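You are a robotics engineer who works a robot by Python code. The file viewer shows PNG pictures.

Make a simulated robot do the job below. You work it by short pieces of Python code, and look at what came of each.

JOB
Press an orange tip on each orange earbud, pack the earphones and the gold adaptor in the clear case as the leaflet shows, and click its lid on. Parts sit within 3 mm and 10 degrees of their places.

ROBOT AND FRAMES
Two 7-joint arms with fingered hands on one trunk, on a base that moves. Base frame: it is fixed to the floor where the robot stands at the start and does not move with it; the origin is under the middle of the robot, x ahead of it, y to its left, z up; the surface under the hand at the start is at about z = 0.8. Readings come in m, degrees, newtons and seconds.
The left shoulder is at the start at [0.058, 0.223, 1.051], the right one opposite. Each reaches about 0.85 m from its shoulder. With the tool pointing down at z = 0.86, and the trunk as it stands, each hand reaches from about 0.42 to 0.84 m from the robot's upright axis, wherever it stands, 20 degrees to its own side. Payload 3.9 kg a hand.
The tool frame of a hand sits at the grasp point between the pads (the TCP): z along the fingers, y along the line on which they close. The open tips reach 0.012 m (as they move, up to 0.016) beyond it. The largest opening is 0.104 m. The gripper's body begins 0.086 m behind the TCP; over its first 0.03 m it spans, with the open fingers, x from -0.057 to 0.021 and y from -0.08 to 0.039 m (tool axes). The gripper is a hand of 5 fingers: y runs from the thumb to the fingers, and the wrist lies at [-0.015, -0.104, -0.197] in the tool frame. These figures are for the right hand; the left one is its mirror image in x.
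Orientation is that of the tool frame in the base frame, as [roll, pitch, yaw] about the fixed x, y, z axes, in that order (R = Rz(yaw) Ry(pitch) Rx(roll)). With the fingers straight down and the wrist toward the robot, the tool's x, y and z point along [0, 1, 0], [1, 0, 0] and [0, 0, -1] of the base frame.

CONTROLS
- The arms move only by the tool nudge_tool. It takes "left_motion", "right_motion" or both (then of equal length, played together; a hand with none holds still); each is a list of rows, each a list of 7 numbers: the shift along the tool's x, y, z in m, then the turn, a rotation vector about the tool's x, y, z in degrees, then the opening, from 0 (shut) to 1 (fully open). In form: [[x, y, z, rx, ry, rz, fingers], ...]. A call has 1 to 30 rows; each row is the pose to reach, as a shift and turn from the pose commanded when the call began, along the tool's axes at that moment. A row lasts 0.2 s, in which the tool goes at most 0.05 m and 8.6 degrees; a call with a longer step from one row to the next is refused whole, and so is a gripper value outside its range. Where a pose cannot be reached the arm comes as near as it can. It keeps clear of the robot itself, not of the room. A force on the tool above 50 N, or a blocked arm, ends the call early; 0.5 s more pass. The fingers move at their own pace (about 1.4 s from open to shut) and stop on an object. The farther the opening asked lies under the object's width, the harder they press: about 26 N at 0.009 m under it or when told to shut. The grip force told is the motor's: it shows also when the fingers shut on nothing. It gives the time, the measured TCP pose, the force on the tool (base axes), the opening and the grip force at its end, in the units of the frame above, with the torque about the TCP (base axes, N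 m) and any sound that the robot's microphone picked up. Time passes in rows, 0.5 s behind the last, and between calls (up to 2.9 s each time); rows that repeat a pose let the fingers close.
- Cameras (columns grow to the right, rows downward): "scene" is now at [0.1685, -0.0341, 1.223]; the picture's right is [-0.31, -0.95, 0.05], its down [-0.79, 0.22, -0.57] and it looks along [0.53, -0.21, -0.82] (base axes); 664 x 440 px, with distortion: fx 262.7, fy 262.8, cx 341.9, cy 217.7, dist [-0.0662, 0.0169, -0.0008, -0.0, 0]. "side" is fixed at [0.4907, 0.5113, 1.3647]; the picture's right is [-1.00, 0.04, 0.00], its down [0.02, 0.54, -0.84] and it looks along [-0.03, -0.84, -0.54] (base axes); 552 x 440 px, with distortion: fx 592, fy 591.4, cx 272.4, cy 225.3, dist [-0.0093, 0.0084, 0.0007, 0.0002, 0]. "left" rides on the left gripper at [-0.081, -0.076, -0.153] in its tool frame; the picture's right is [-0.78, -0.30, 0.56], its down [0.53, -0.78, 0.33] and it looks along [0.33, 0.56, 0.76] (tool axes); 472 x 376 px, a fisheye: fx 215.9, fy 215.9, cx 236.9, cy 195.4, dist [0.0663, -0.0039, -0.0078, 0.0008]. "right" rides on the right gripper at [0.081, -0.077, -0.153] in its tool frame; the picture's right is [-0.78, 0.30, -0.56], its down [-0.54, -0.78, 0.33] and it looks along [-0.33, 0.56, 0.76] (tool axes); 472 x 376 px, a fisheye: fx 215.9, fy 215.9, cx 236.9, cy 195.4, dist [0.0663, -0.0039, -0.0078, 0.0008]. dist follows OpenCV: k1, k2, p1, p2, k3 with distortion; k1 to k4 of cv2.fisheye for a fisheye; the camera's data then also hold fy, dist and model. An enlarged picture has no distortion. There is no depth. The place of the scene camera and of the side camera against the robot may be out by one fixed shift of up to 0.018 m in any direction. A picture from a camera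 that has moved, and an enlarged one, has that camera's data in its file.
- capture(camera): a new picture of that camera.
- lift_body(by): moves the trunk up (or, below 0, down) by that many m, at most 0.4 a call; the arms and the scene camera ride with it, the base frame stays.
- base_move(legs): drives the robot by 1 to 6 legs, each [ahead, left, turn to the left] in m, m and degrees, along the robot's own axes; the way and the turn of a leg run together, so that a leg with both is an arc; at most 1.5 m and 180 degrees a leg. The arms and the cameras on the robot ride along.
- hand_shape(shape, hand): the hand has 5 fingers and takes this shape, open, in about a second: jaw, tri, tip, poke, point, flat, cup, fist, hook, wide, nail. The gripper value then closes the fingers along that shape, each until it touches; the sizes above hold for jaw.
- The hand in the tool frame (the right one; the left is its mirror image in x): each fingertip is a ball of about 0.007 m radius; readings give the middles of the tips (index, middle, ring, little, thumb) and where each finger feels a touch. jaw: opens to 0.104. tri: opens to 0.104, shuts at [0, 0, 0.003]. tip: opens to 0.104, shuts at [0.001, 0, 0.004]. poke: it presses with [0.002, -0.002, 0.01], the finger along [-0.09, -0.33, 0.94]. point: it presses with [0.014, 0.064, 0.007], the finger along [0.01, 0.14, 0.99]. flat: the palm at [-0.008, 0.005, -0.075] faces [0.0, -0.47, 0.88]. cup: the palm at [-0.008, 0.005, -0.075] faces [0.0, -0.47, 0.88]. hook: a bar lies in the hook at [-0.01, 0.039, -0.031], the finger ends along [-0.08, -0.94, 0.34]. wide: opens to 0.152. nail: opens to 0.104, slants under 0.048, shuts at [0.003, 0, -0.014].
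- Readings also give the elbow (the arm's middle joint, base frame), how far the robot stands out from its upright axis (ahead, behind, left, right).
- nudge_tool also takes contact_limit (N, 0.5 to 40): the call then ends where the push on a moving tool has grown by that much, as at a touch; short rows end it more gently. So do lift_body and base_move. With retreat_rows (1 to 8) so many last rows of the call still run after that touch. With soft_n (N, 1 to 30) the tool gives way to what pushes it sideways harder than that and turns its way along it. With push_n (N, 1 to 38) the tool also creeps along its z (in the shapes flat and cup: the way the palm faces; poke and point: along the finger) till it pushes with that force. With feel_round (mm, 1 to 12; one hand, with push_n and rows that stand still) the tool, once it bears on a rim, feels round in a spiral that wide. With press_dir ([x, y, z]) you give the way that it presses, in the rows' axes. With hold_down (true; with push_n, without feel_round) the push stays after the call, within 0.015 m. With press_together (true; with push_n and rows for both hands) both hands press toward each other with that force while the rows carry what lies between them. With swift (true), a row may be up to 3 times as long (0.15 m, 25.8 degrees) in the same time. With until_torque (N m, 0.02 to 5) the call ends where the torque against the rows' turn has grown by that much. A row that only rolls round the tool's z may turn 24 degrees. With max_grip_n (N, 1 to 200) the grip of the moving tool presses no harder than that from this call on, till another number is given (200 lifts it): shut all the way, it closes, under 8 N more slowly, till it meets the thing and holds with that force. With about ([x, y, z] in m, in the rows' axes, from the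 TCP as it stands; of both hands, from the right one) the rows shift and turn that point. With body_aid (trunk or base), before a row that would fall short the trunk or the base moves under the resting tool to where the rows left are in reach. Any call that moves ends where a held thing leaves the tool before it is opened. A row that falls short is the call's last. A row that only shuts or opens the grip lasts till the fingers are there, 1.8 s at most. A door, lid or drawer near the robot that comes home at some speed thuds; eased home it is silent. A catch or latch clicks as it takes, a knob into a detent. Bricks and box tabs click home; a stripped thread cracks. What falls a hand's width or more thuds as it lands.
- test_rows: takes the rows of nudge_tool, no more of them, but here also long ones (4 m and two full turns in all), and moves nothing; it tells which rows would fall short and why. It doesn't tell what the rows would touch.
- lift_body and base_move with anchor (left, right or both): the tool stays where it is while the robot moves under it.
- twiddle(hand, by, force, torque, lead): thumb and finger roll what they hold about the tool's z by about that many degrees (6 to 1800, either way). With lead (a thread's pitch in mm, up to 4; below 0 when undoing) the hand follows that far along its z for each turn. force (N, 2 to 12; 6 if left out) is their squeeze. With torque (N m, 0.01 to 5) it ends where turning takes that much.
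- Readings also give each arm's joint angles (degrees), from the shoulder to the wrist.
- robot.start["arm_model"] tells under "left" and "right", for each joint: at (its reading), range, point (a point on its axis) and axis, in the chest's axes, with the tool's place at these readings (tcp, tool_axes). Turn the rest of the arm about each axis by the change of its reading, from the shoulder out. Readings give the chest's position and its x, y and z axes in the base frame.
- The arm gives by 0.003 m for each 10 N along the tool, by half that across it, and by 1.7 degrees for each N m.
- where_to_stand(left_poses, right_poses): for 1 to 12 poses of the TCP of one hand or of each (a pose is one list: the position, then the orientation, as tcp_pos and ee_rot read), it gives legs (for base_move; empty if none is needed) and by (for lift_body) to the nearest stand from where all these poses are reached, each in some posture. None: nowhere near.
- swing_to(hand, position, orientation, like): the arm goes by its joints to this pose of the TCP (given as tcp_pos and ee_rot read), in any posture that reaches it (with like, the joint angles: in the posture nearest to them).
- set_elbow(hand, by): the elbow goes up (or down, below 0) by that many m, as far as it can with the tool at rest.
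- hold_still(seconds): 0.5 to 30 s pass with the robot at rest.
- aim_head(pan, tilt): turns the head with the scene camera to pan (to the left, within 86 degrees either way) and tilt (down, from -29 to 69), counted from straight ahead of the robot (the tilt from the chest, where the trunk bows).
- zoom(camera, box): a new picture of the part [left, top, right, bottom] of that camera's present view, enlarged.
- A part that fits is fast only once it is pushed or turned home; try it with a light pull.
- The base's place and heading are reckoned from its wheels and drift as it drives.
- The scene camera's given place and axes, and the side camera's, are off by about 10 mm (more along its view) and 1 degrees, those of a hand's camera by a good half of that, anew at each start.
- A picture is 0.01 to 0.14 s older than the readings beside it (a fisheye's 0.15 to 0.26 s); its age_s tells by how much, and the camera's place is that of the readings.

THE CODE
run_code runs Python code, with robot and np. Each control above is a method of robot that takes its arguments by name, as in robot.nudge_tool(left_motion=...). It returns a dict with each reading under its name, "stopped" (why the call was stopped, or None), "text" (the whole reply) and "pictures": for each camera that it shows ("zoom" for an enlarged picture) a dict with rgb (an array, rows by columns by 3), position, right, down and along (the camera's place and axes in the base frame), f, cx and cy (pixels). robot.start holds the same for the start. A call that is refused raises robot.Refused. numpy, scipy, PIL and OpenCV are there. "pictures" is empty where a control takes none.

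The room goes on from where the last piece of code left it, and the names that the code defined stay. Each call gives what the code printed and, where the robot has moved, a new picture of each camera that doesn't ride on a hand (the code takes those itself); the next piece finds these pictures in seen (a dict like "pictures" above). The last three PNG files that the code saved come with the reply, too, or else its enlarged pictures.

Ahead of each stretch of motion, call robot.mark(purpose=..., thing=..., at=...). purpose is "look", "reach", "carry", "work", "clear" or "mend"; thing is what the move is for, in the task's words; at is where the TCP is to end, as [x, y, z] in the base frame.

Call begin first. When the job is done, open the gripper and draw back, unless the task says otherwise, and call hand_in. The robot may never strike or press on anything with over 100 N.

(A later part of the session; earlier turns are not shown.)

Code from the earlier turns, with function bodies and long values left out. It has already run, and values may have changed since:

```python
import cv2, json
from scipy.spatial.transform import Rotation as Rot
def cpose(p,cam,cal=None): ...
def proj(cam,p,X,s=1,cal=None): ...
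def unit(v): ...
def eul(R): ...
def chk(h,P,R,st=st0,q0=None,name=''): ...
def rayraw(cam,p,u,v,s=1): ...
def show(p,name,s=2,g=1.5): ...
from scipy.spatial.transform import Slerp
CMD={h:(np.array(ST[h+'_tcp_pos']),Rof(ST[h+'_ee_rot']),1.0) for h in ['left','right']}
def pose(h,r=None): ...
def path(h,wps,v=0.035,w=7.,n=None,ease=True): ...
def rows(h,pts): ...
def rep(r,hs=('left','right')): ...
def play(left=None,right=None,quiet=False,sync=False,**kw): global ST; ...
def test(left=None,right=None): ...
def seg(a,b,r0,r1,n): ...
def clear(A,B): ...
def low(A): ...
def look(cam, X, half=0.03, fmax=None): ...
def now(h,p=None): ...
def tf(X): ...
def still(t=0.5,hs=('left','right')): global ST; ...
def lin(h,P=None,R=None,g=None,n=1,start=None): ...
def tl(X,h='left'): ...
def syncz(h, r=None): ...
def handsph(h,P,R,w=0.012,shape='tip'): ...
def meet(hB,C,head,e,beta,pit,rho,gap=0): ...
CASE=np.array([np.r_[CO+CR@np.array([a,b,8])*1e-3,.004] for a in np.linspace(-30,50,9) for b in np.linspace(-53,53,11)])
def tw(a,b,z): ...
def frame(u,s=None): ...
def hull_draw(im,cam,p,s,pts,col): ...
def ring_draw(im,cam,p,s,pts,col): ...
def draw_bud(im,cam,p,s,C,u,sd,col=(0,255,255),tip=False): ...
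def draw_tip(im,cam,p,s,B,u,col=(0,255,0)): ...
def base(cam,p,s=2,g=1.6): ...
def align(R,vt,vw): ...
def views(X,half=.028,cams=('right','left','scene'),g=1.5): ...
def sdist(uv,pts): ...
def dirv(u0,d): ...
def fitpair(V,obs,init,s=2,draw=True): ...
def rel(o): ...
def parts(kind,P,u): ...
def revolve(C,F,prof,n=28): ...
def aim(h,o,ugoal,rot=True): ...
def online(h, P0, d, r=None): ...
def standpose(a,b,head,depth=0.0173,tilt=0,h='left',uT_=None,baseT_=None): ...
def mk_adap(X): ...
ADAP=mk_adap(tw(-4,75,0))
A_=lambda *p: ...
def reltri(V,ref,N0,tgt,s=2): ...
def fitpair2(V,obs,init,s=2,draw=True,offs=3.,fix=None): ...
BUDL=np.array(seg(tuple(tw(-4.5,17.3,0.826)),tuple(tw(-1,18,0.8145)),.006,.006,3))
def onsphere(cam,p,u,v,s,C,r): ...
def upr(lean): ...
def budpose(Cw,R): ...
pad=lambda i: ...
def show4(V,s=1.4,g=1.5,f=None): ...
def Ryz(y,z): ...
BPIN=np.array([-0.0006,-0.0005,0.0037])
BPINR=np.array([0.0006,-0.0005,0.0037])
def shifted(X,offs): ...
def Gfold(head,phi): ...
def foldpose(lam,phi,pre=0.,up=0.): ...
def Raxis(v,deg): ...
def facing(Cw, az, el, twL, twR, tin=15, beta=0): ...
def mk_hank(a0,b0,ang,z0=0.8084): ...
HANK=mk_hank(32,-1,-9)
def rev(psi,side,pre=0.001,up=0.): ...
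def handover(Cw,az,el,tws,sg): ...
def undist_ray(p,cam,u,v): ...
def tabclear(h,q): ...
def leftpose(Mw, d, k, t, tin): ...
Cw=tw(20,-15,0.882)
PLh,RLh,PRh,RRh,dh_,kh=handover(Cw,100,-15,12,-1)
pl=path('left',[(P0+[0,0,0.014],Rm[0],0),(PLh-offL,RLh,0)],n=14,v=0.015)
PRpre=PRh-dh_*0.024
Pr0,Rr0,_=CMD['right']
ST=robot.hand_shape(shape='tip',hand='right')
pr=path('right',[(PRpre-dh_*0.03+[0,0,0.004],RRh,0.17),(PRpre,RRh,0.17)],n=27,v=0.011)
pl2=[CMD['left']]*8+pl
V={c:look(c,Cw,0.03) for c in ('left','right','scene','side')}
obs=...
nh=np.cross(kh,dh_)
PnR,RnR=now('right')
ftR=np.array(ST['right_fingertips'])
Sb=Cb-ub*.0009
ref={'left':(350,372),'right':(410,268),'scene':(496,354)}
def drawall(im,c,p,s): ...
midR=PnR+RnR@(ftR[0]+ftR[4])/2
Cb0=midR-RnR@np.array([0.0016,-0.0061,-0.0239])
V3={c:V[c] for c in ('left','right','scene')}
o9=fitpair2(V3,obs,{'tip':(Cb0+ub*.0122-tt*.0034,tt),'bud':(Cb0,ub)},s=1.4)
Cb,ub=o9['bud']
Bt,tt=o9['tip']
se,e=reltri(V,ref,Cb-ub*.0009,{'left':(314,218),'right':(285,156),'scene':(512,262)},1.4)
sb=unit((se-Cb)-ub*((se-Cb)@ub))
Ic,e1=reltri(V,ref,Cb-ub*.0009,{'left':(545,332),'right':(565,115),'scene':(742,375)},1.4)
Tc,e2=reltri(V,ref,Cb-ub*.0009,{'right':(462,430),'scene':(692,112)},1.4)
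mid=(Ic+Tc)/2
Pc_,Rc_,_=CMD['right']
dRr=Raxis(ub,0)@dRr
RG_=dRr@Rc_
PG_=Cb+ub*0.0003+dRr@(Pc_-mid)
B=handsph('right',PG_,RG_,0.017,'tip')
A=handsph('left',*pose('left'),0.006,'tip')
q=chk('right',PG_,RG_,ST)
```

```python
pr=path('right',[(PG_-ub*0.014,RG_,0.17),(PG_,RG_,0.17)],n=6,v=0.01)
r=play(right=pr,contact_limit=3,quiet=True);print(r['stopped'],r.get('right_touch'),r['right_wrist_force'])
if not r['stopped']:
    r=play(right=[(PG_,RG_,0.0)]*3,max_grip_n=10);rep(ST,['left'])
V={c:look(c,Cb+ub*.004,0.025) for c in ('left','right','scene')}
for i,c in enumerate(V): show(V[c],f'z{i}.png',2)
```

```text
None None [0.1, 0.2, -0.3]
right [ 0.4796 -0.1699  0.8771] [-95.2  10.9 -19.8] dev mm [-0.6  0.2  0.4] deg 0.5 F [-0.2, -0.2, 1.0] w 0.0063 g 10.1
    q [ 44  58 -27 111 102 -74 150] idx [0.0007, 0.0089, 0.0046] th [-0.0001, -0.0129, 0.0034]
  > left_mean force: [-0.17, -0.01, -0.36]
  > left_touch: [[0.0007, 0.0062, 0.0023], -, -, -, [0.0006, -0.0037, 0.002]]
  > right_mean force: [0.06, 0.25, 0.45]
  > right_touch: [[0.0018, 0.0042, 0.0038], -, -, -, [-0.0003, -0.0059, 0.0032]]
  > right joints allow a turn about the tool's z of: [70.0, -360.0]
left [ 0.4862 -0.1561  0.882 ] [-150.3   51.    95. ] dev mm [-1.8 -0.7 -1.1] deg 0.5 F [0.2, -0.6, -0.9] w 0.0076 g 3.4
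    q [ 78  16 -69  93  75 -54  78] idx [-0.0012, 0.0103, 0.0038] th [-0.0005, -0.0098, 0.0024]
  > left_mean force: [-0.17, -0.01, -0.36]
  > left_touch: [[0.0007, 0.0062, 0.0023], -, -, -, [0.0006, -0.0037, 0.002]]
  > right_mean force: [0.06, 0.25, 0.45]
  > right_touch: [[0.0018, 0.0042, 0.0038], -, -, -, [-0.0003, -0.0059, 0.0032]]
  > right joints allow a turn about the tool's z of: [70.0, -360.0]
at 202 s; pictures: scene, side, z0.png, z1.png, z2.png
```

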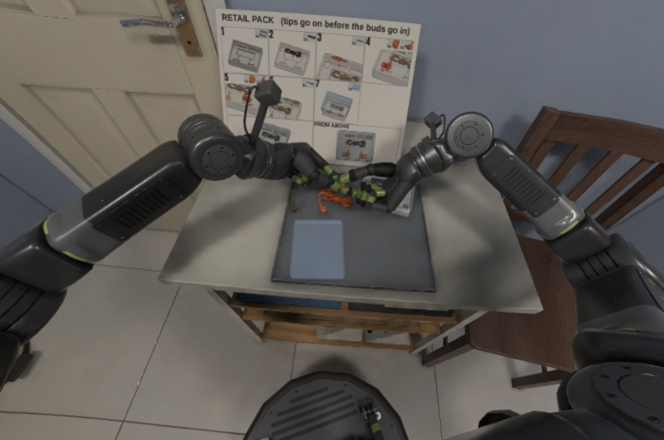

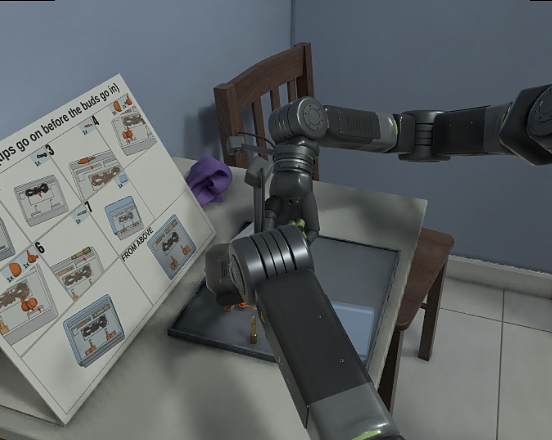

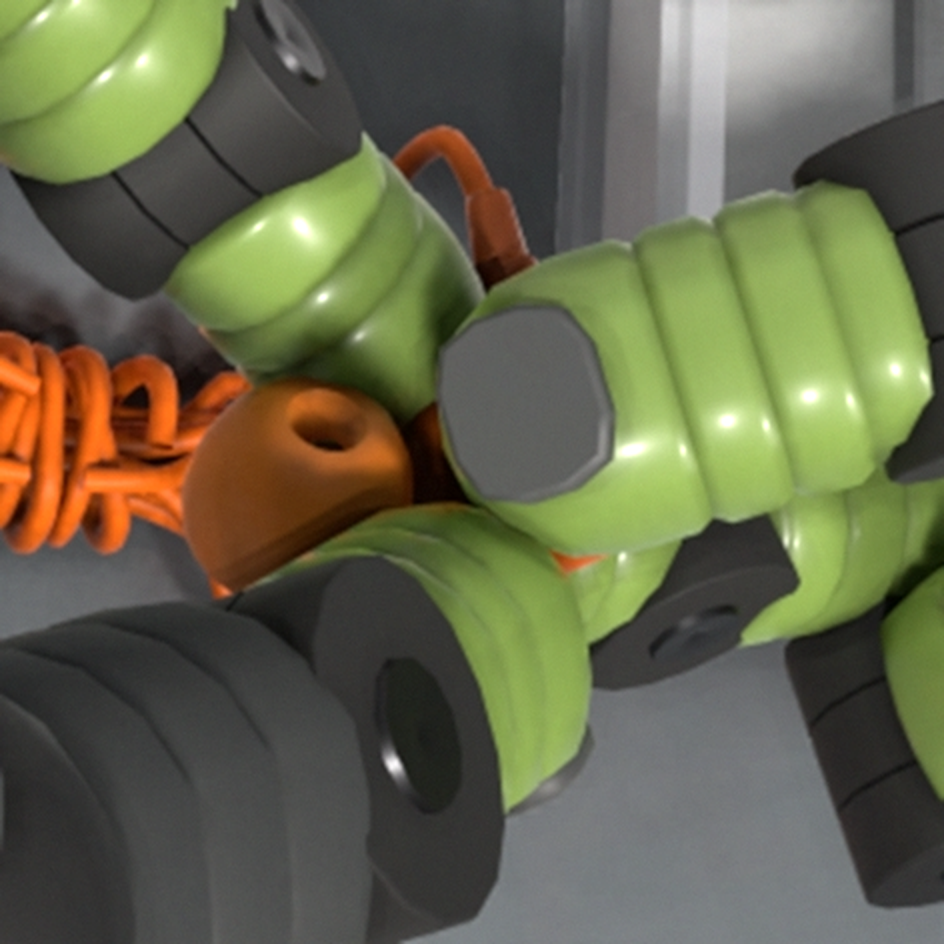

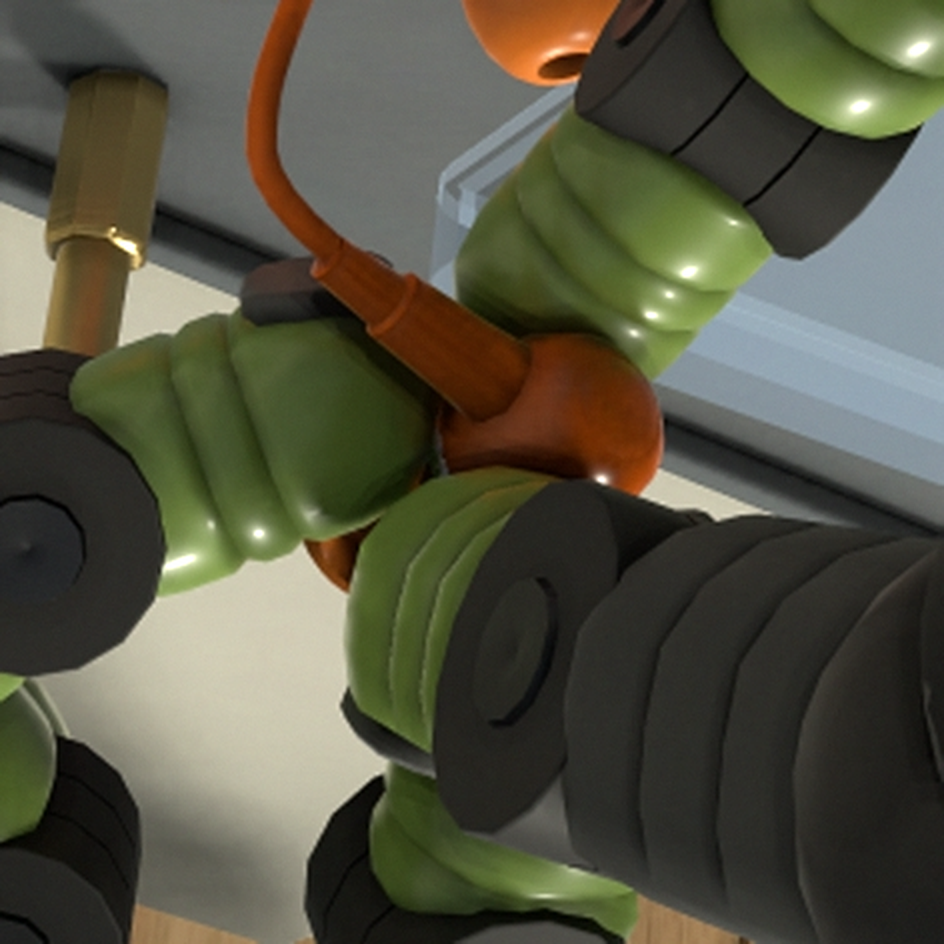

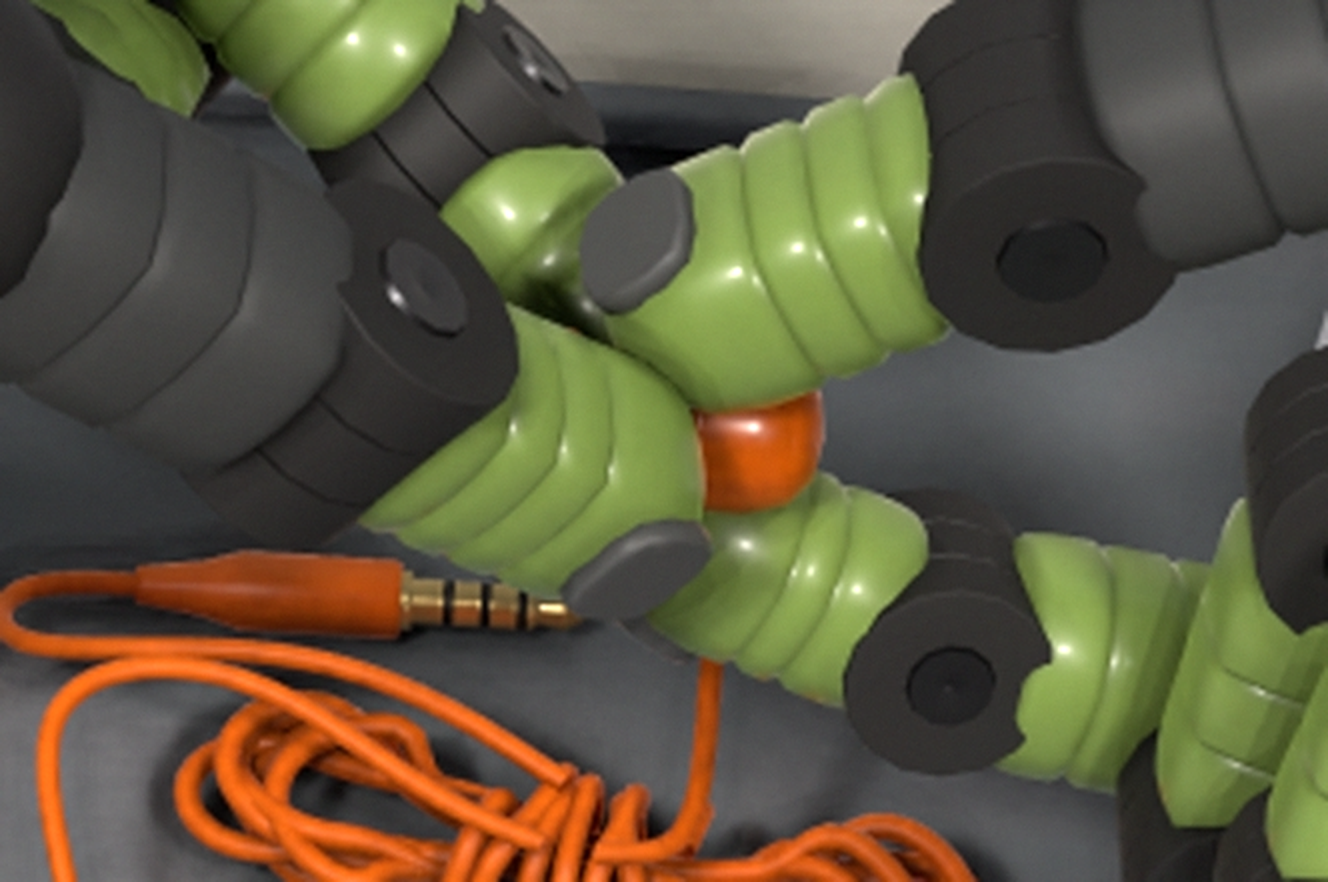

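```python
PnL,RnL=now('left');offL=(PnL+pose('left')[0])/2-CMD['left'][0];print(offL*1e3)
kx=unit(np.cross(ub,tt));Mw=Bt+tt*0.0020
print('M in left tool',RnL.T@(Mw-PnL)*1e3,'k',RnL.T@kx,'t',RnL.T@tt)
PLp,RLp=leftpose(Mw,ub,kx,tt,6)
P0,Rl0,_=CMD['left']
print('turn',np.degrees(Rot.from_matrix(RLp@Rl0.T).magnitude()),eul(RLp))
Rm=Slerp([0,1],Rot.from_matrix([Rl0,RLp]))([0.15]).as_matrix()[0]
pl=[(P0,Rl0,0.18)]+path('left',[(Mw+ub*.002-Rm@BPIN-offL,Rm,0.18),(PLp+ub*0.002+tt*0.002-offL,RLp,0.18)],n=8)
pl=[(P,R,0.18) for P,R,g in pl]
B=handsph('right',*pose('right'),0.008,'tip')
cs=np.array([[low(A)]+[clear(A,X)[0] for X in (HANK,BUDL,ADAP,B)] for A in [handsph('left',P+offL,R,0.018,'tip') for P,R,g in pl]]);print(cs.min(0),cs[:,4])
A=handsph('left',PLp,RLp,0.008,'tip');print(clear(A,B),clear(A[20:],B[20:]));chk('left',PLp,RLp,ST)
```

```text
[-2.5503 -0.1022 -1.0187]
M in left tool [4.1626 2.1576 3.5023] k [0.1428 0.9768 0.1595] t [-0.8178  0.2072 -0.5369]
turn 63.793474262095565 [-149.8012   -5.3841   64.7665]
[45.3 39.6 41.5 21.3  3.2] [3.8 6.7 7.2 7.4 7.4 7.  5.9 4.6 3.2]
(np.float64(-1.3), 17, 15) (np.float64(17.1), 0, 0)
          left   [109 -17 -94  52  92 -89  43] err 0.0mm 0.0deg margin 6 elbow [0.36 0.11 1.1 ]
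at 202 s; pictures: none, as the robot has not moved
```

```python
PLp,RLp=leftpose(Mw,ub,kx,tt,-5)
A=handsph('left',PLp,RLp,0.008,'tip');print(clear(A,B));chk('left',PLp,RLp,ST)
Rm=Slerp([0,1],Rot.from_matrix([Rl0,RLp]))([0.15]).as_matrix()[0]
pl=[(P0,Rl0,0.18)]+path('left',[(Mw+ub*.002-Rm@BPIN-offL,Rm,0.18),(PLp+ub*0.001-offL,RLp,0.18)],n=7)
pl=[(P,R,0.18) for P,R,g in pl]
cs=np.array([[low(A)]+[clear(A,X)[0] for X in (HANK,BUDL,ADAP,B)] for A in [handsph('left',P+offL,R,0.018,'tip') for P,R,g in pl]]);print(cs.min(0),cs[:,4])
assert cs.min()>2
r=play(left=[pl[0]]+pl+[pl[-1]]*2);rep(ST,['right'])
V={c:look(c,Mw-ub*.003,0.025) for c in ('left','right','scene','side')};show4(V)
```

```text
(np.float64(-0.1), 16, 15)
          left   [107 -10 -91  58  95 -84  49] err 0.0mm 0.0deg margin 13 elbow [0.37 0.14 1.09]
[45.3 39.  41.5 20.6  3.8] [3.8 6.9 7.3 7.5 7.4 6.8 5.4 3.8]
left [ 0.4888 -0.1549  0.8794] [-149.6    4.2   69.8] dev mm [-1.5 -0.4 -0.8] deg 0.6 F [-0.2, -0.3, 1.2] w 0.0183 g 0.1
    q [104 -10 -85  58  89 -88  48] idx [0.0006, 0.0165, 0.0043] th [-0.0006, -0.0171, 0.0036]
  > left_mean force: [-0.04, -0.18, -0.11]
  > right_mean force: [-0.06, 0.17, 0.27]
  > right_touch: [[0.0009, 0.0051, 0.0043], -, -, -, [0.0005, -0.0063, 0.0031]]
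  > left joints allow a turn about the tool's z of: [70.0, -30.0]
right [ 0.4796 -0.1696  0.877 ] [-95.3  10.9 -19.8] dev mm [-0.6  0.5  0.3] deg 0.5 F [-0.1, -0.4, -0.4] w 0.0065 g 9.7
    q [ 44  58 -27 112 102 -74 150] idx [0.0006, 0.0098, 0.0034] th [0.0001, -0.0105, 0.0032]
  > left_mean force: [-0.04, -0.18, -0.11]
  > right_mean force: [-0.06, 0.17, 0.27]
  > right_touch: [[0.0009, 0.0051, 0.0043], -, -, -, [0.0005, -0.0063, 0.0031]]
  > left joints allow a turn about the tool's z of: [70.0, -30.0]
[('left', 660), ('right', 660), ('scene', 929), ('side', 772)]
at 205 s; pictures: scene, side, z0.png, z1.png
```

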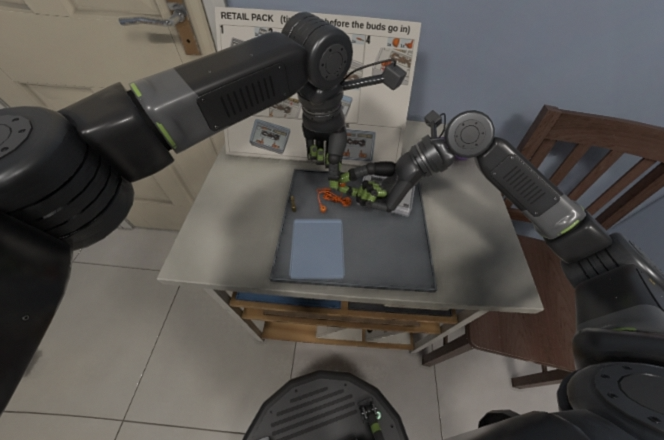

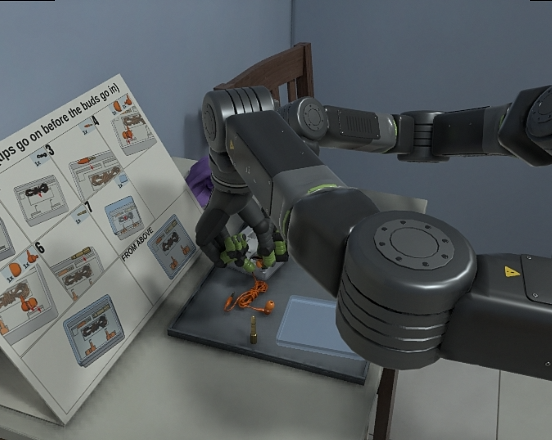

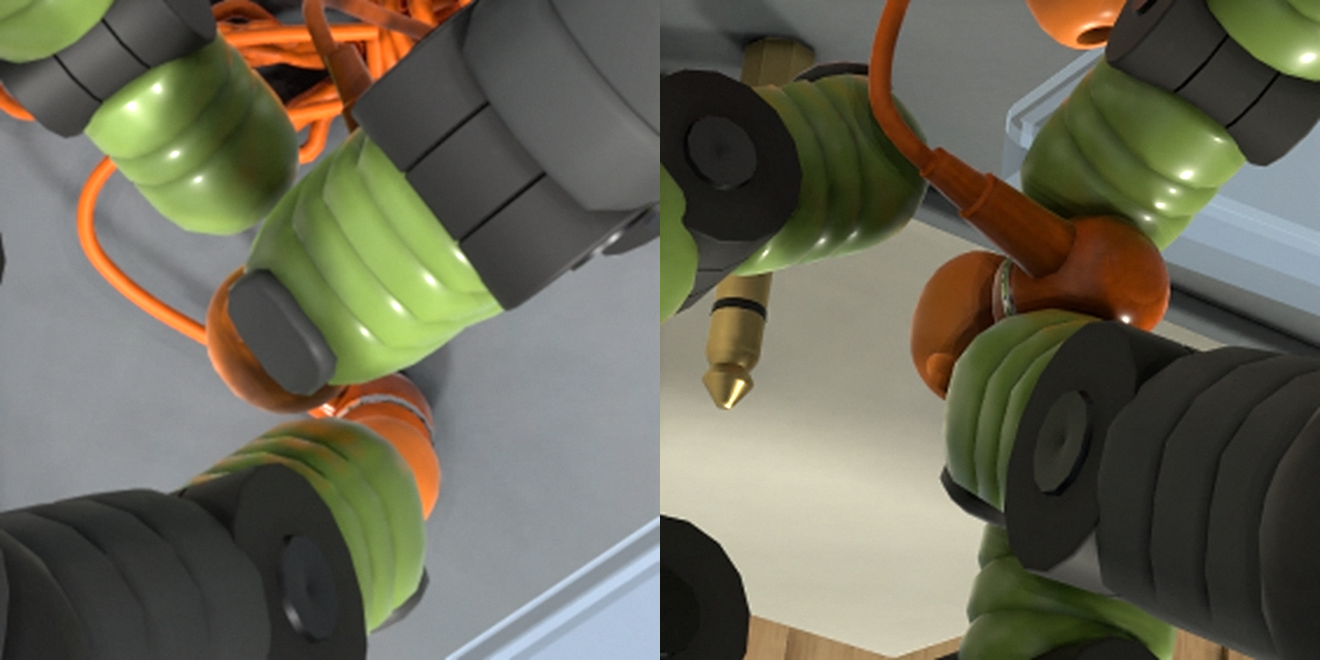

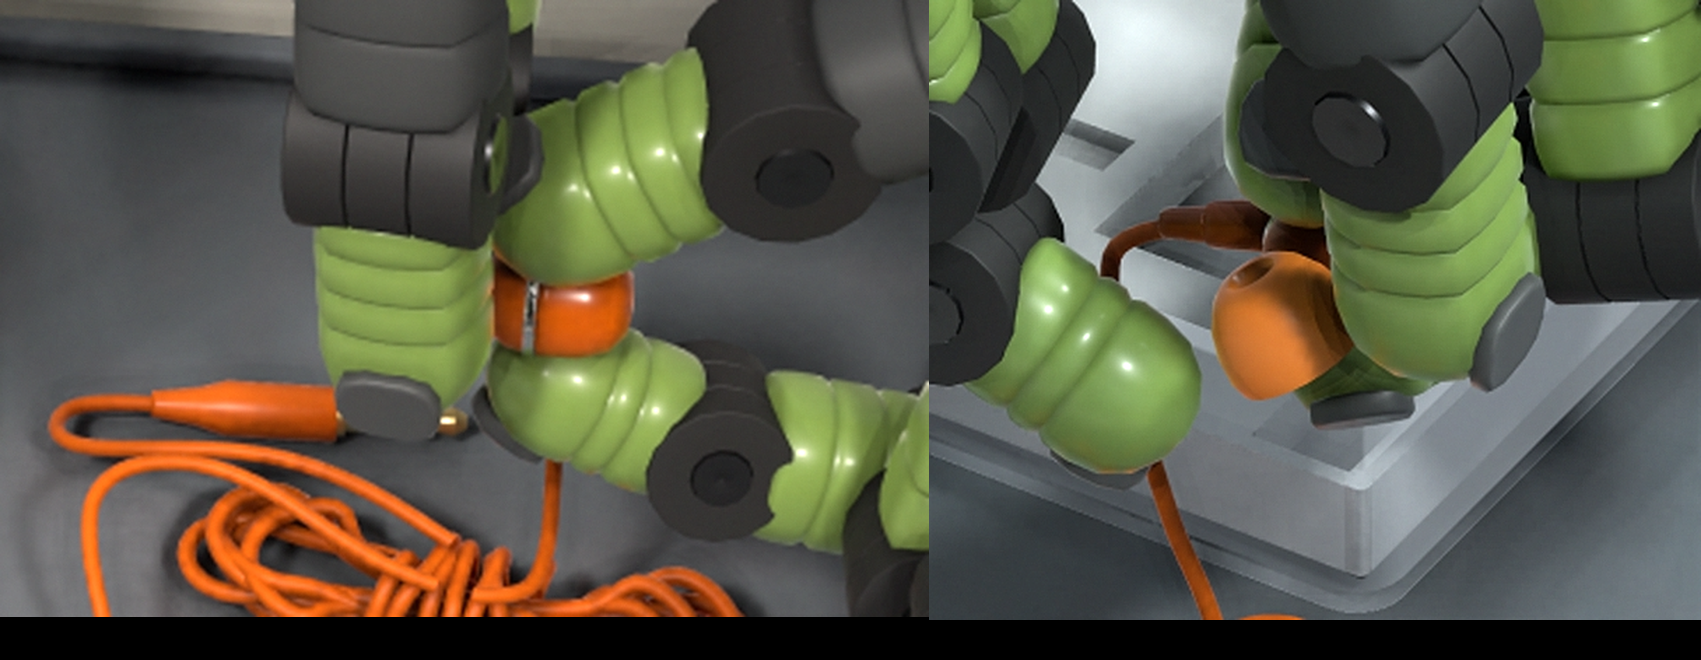

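```python
obs={('tip','side'):{'hole':A_(323,270),'sil':A_((284,330),(290,290),(310,265),(350,251),(385,258),(300,375),(315,394),(332,401),(370,387),(410,360))},
('tip','left'):{'sil':A_((206,335),(215,295),(235,270),(220,380),(250,405),(290,413),(325,402))},
('tip','right'):{'sil':A_((250,335),(258,295),(280,263),(310,251),(262,378),(283,397))},
('bud','right'):{'body':A_((509,290),(498,245),(470,220),(440,215),(500,320)),'ring':A_((348,265),(344,305))},
('bud','scene'):{'body':A_((634,300),(625,333),(600,352),(550,355),(505,347),(632,275)),'ring':A_((532,290),(529,345))}}
o10=fitpair2(V,obs,{'tip':(Bt,tt),'bud':(Cb,ub)},s=1.4);Bt2,tt2=o10['tip'];print('kink',np.degrees(np.arccos(tt2@o10['bud'][1])))
PnL,RnL=now('left');ftL=np.array(ST['left_fingertips'])
M2=Bt2+tt2*.002;print('M in left tool (model)',RnL.T@(M2-PnL)*1e3,'t',RnL.T@tt2,'u',RnL.T@o10['bud'][1],'ballmid',(ftL[0]+ftL[4])/2*1e3)
ref={'side':(358,333),'left':(284,336)}
Ic,e1=reltri(V,ref,M2,{'side':(196,395),'left':(214,150)},1.4);Tc,e2=reltri(V,ref,M2,{'side':(484,302),'left':(330,514)},1.4)
print('M rel mid',RnL.T@(M2-(Ic+Tc)/2)*1e3,e1,e2,RnL.T@(Ic-Tc)*1e3)
def drawall(im,c,p,s):
    draw_tip(im,c,p,s,Bt2,tt2);uv=proj(c,p,M2,s)[0];cv2.circle(im,(int(uv[0]),int(uv[1])),3,(255,0,0),-1)
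    for X in (PnL+RnL@ftL[0],PnL+RnL@ftL[4]):
        o_,_=cpose(p,c);ring_draw(im,c,p,s,revolve(X,frame(unit(X-o_)),[(0,.0072)])[0],(255,255,0))
show4(V,f=drawall)
```

```text
rms 0.86 offsets [[-0.5, -2.2], [1.7, -0.6], [-0.6, -0.8], [-1.5, -1.9]] scale % [-0.5 -2.9]
kink 94.37625162977058
M in left tool (model) [ 0.0601 -2.4962  6.4315] t [-0.1072 -0.0008 -0.9942] u [ 0.9995  0.0115 -0.0311] ballmid [ 0.   -0.3   3.95]
M rel mid [-1.0791 -1.7573 -0.2886] [0.61 0.61] [0.57 0.57] [-0.0134 31.6918  0.9352]
[('left', 660), ('right', 660), ('scene', 929), ('side', 772)]
at 205 s; pictures: z0.png, z1.png
```

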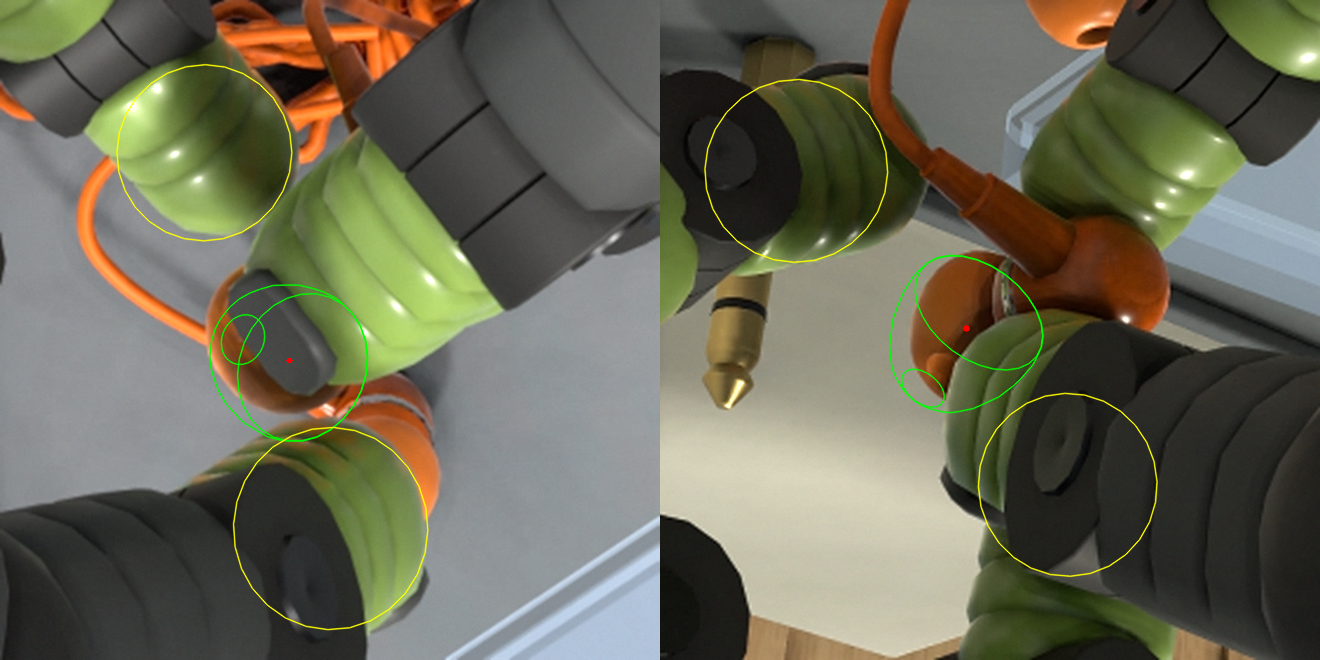

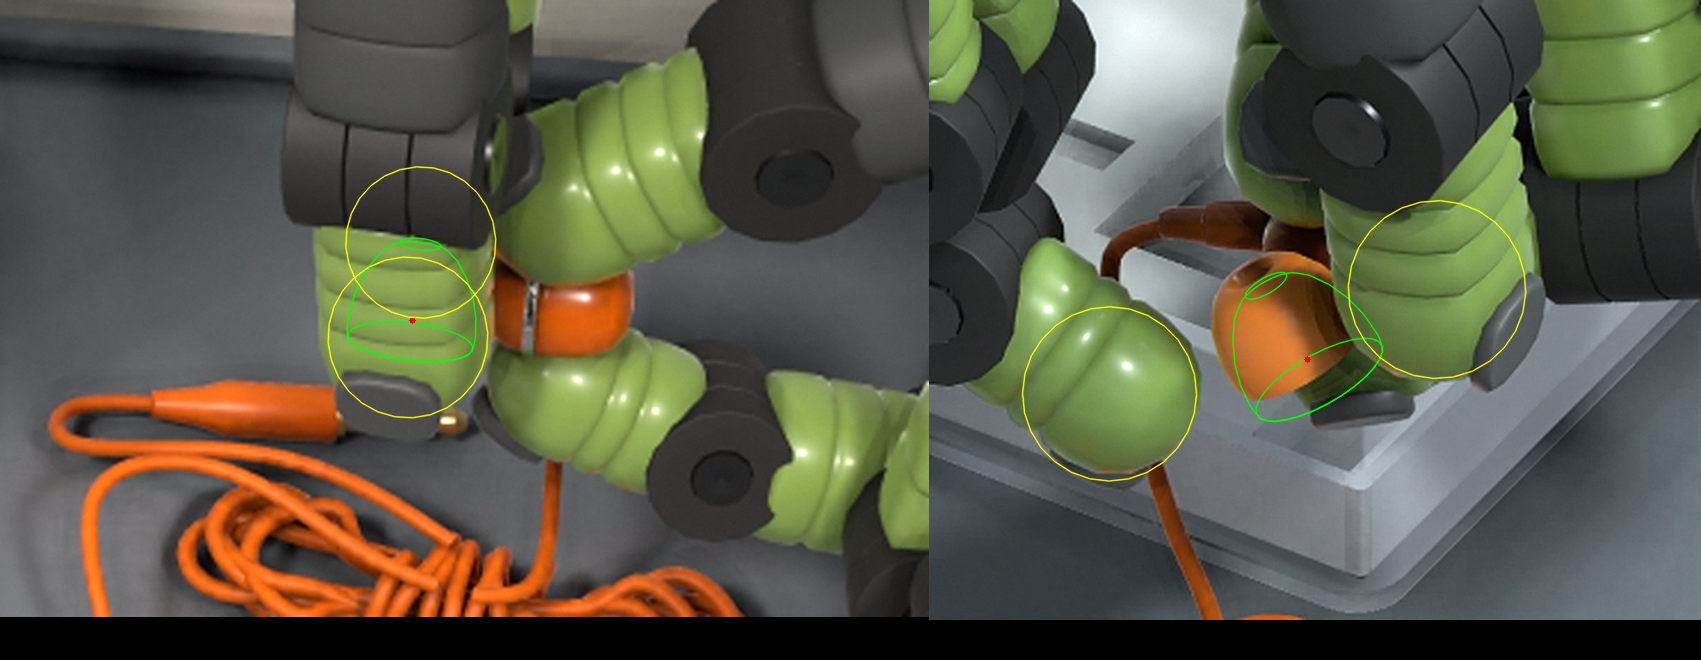

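```python
P0,Rl0,_=CMD['left'];Pd=P0+Rl0@np.array([-0.0018,-0.0011,0.0003])
r=play(left=[(Pd,Rl0,0.18)]*2+[(Pd,Rl0,0.0)]*3,max_grip_n=12);rep(ST,['right'])
V={c:look(c,M2-ub*.003,0.025) for c in ('left','right','scene','side')};show4(V)
```

```text
left [ 0.4881 -0.1568  0.8801] [-149.6    4.2   69.9] dev mm [-0.5 -1.  -0.5] deg 0.5 F [0.3, -0.7, 0.0] w 0.008 g 5.4
    q [104 -10 -85  58  89 -88  49] idx [-0.0012, 0.0101, 0.0039] th [-0.0002, -0.0116, 0.0031]
  > left_mean force: [-0.02, -0.55, -0.07]
  > left_touch: [[0.0003, 0.0047, 0.0033], -, -, -, [0.0004, -0.0067, 0.0013]]
  > right_mean force: [0.3, 0.29, 0.5]
  > right_touch: [[0.0013, 0.0045, 0.004], -, -, -, [-0.0004, -0.0073, 0.0039]]
  > left joints allow a turn about the tool's z of: [70.0, -30.0]
right [ 0.4796 -0.1698  0.8772] [-95.2  11.1 -19.7] dev mm [-0.6  0.3  0.5] deg 0.6 F [0.0, 0.5, 1.9] w 0.0066 g 10.1
    q [ 44  58 -27 112 102 -74 150] idx [0.0003, 0.009, 0.0039] th [0.0009, -0.0119, 0.0027]
  > left_mean force: [-0.02, -0.55, -0.07]
  > left_touch: [[0.0003, 0.0047, 0.0033], -, -, -, [0.0004, -0.0067, 0.0013]]
  > right_mean force: [0.3, 0.29, 0.5]
  > right_touch: [[0.0013, 0.0045, 0.004], -, -, -, [-0.0004, -0.0073, 0.0039]]
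  > left joints allow a turn about the tool's z of: [70.0, -30.0]
[('left', 660), ('right', 660), ('scene', 929), ('side', 772)]
at 207 s; pictures: scene, side, z0.png, z1.png
```

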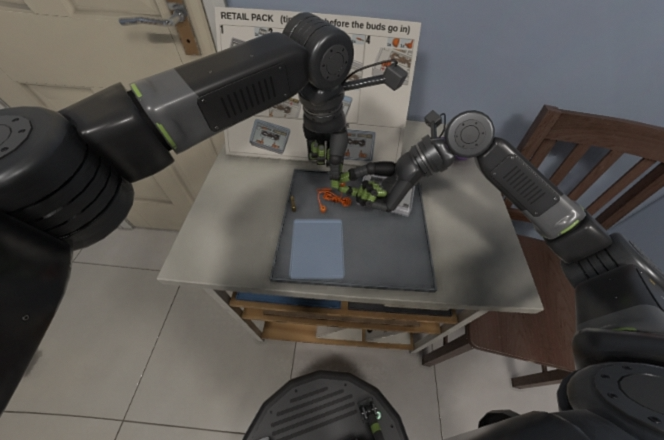

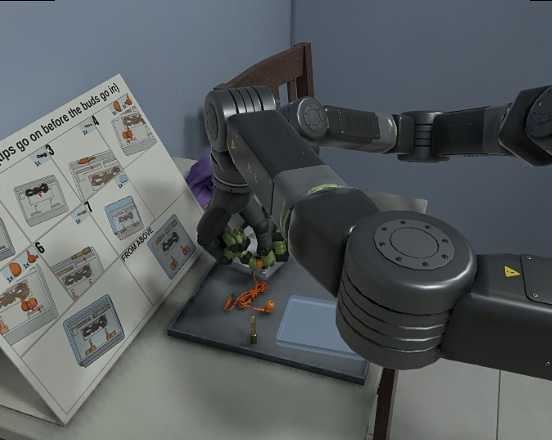

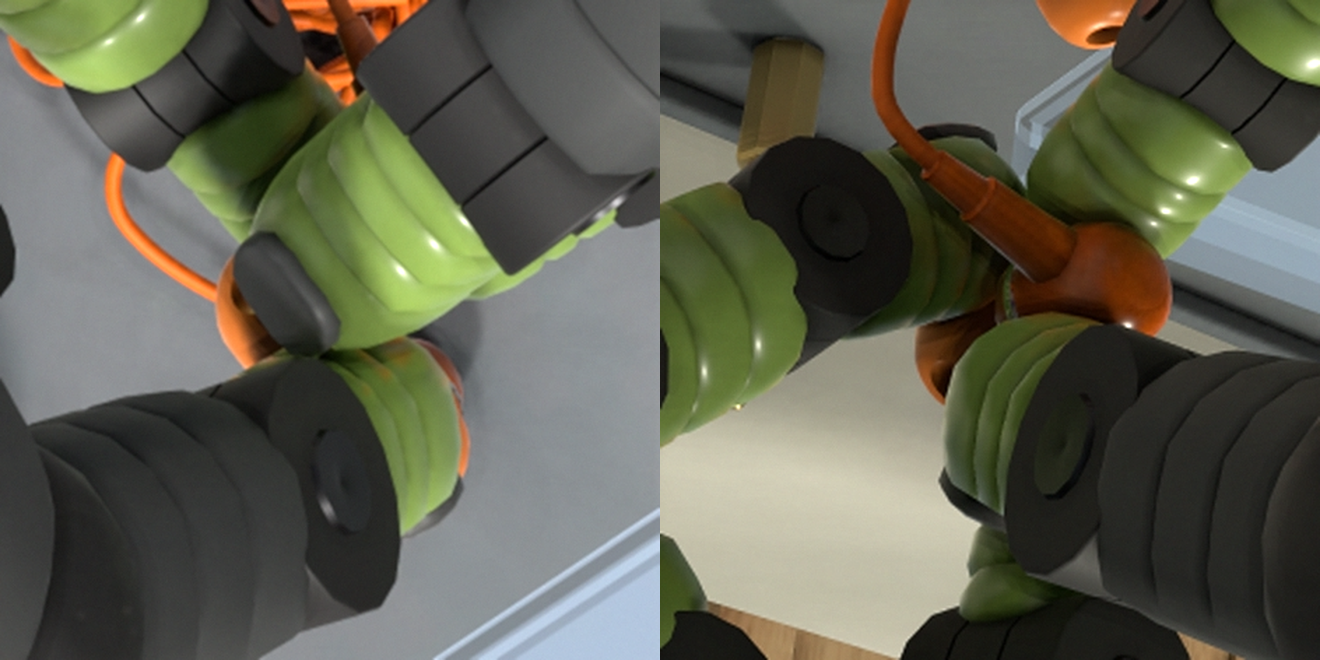

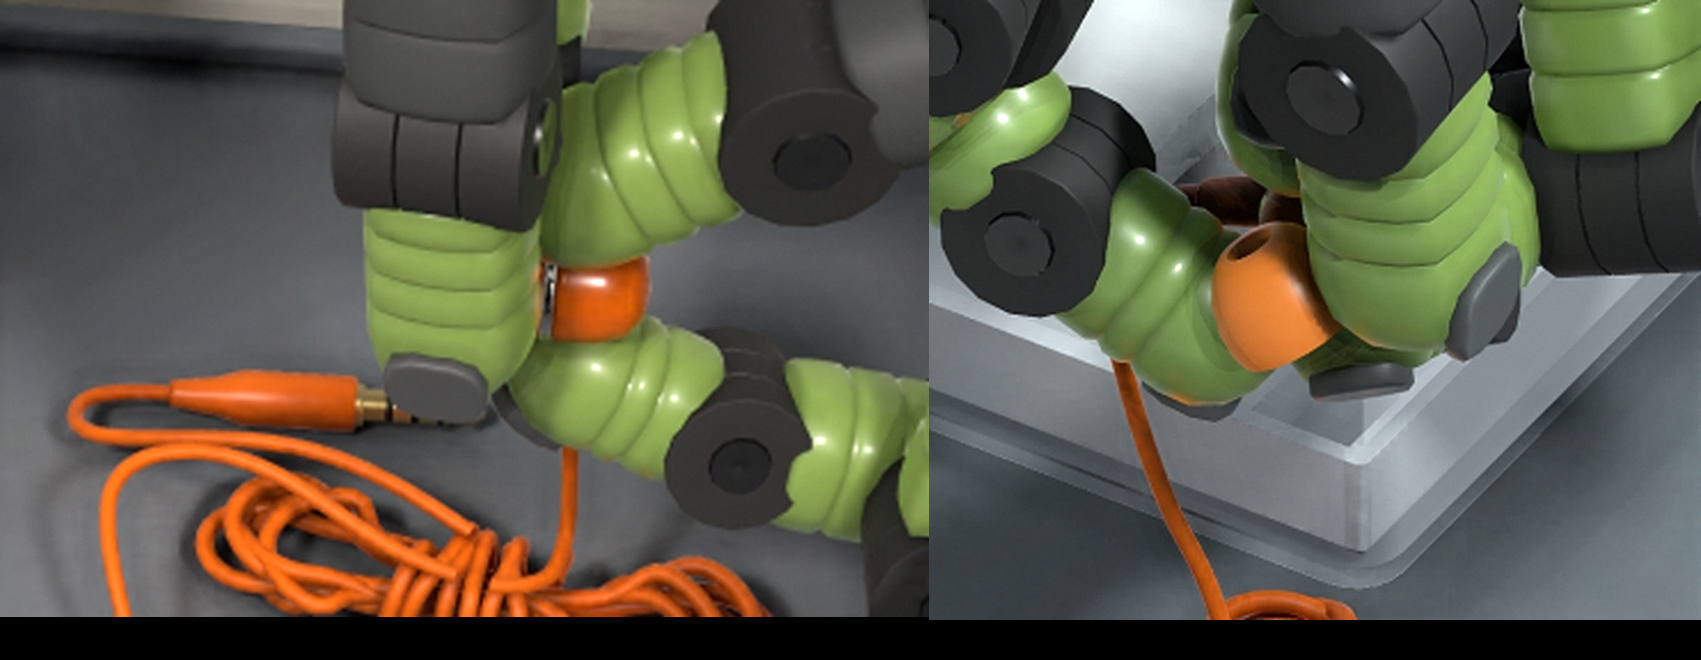

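```python
ub=o10['bud'][1];P0,Rr0,_=CMD['right'];PL0,RL0,_=CMD['left']
pr=[(P0-ub*d*1e-3,Rr0,0) for d in (0,1.5,3,4.5,6,7.5,9,10.5,12,13.5,15,15)]
r=play(right=pr,left=[(PL0,RL0,0)]*len(pr),contact_limit=9,max_grip_n=15)
print('F.u right',np.array(r['right_wrist_force'])@ub,'left',np.array(r['left_wrist_force'])@ub,'moved',(pose('right')[0]-P0)@ub*1e3,(pose('left')[0]-PL0)@ub*1e3)
V={c:look(c,M2-ub*.008,0.025) for c in ('left','right','scene','side')};show4(V)
```

```text
left [ 0.4854 -0.161   0.8798] [-149.7    4.6   69.6] dev mm [0. 0. 0.] deg 0.0 F [-1.7, -3.2, 0.3] w 0.0064 g 14.8
    q [104 -11 -85  58  89 -88  49] idx [-0.0018, 0.0077, 0.004] th [0.0006, -0.0114, 0.002]
right [ 0.4769 -0.1743  0.8784] [-95.2  11.2 -19.8] dev mm [0. 0. 0.] deg 0.0 F [2.2, 3.7, 0.0] w 0.0056 g 14.8
    q [ 43  59 -26 112 103 -74 150] idx [0.0003, 0.009, 0.0039] th [0.0009, -0.0119, 0.0027]
  > left_touch: [[-0.0002, 0.0052, 0.0029], -, -, -, [0.0004, -0.0065, 0.0006]]
  > right_touch: [[0.0021, 0.0046, 0.003], -, -, -, [0.0002, -0.0075, 0.0048]]
  > left joints allow a turn about the tool's z of: [70.0, -30.0]
  > right joints allow a turn about the tool's z of: [70.0, -360.0]
  > stopped in row 10 (right hand): the force on the tool changed by as much as was asked (hand on the other arm); the commanded pose now lies on the row's line, as far along as the tool got
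STOPPED stopped in row 10 (right hand): the force on the tool changed by as much as was asked (hand on the other arm); the commanded pose now lies on the row's line, as far along as the tool got
F.u right 4.2471248610307075 left -3.6132360382469293 moved -5.253809811902175 -5.991507439101856
[('left', 660), ('right', 660), ('scene', 929), ('side', 772)]
at 210 s; pictures: scene, side, z0.png, z1.png
```

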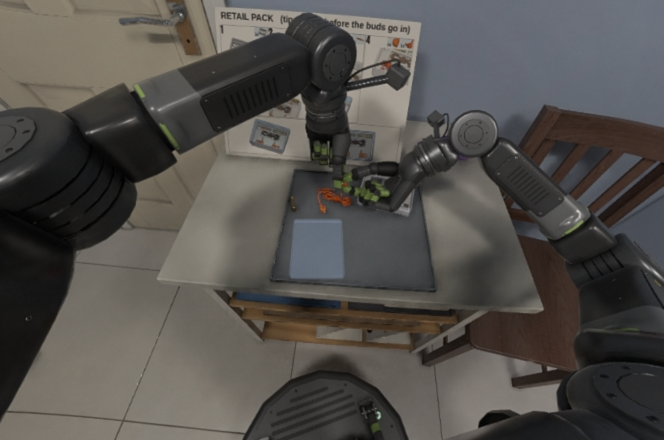

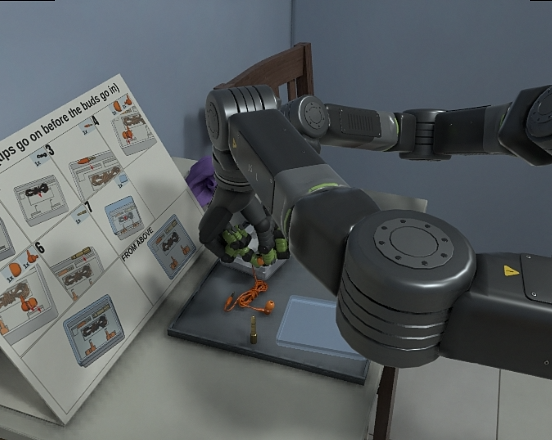

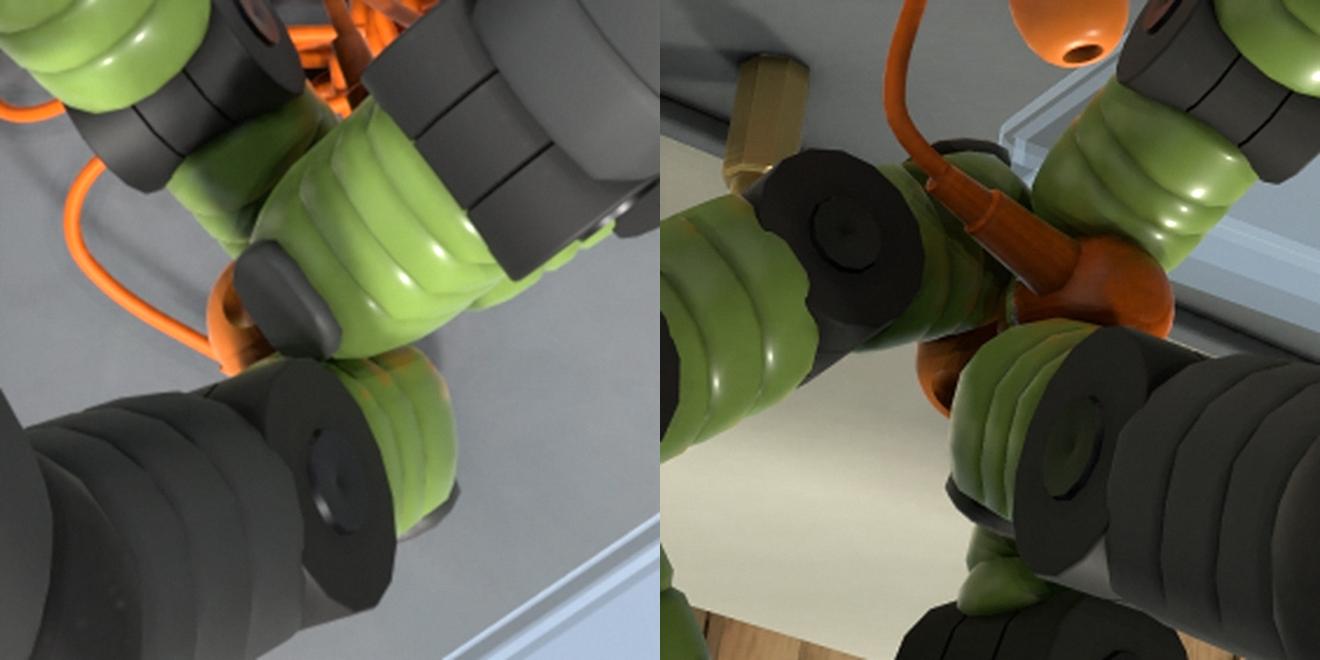

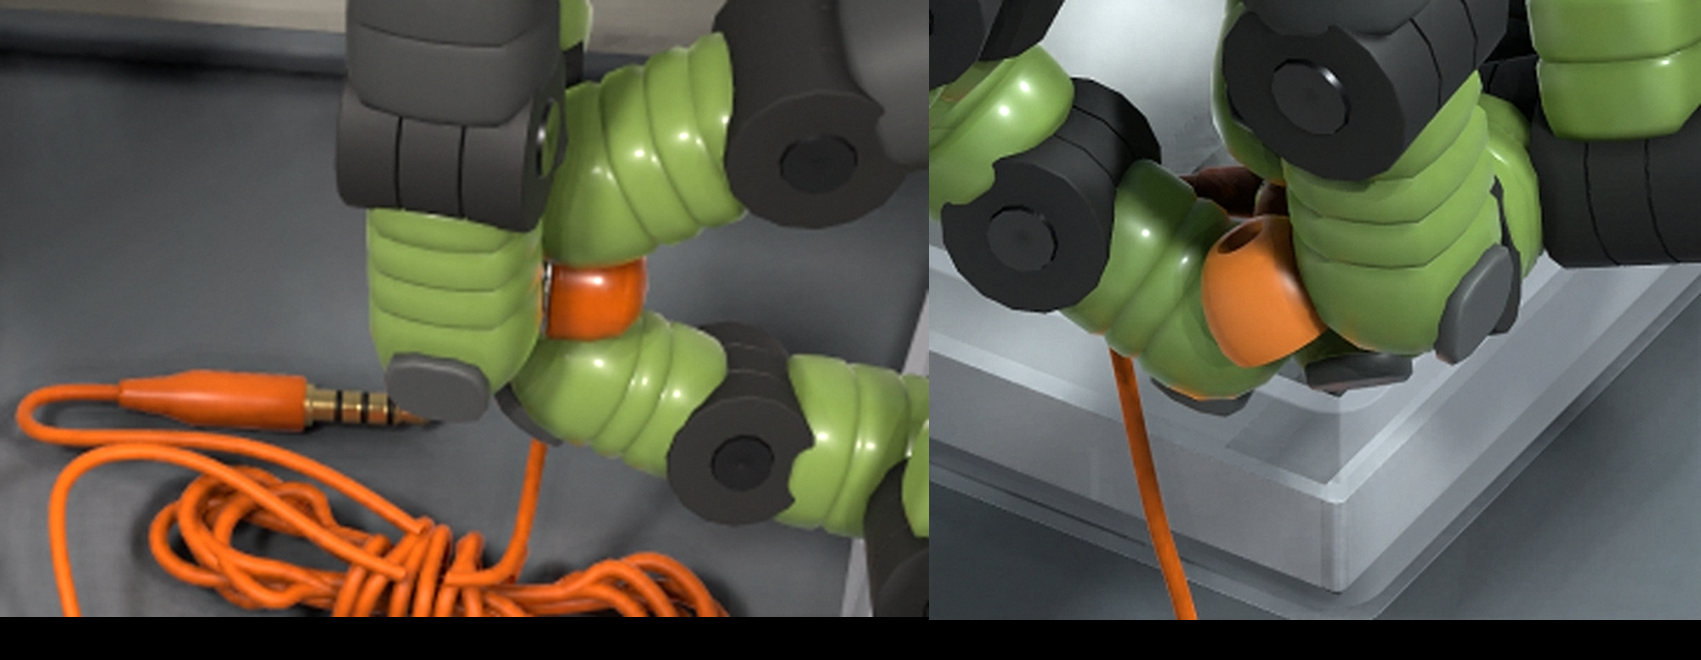

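```python
PR,RR=now('right');PL,RL=now('left')
Cb=PR+RR@np.array([0.0006,-0.0015,0.0033]);Ct=PL+RL@np.array([-0.0006,-0.0018,0.003])
print(Cb,Ct,np.linalg.norm(Ct-Cb), RR.T@(Ct-Cb))
X=(Cb+Ct)/2
V={c:look(c,X,0.028) for c in ('right','left','scene','side')}
show4(V)
print(BPIN,BPINR)
```

```text
[ 0.4777 -0.171   0.8792] [ 0.4822 -0.1608  0.8778] 0.01126973535542243 [0.0011 0.0002 0.0112]
[('right', 660), ('left', 660), ('scene', 929), ('side', 772)]
[-0.0006 -0.0005  0.0037] [ 0.0006 -0.0005  0.0037]
at 210 s; pictures: z0.png, z1.png
```

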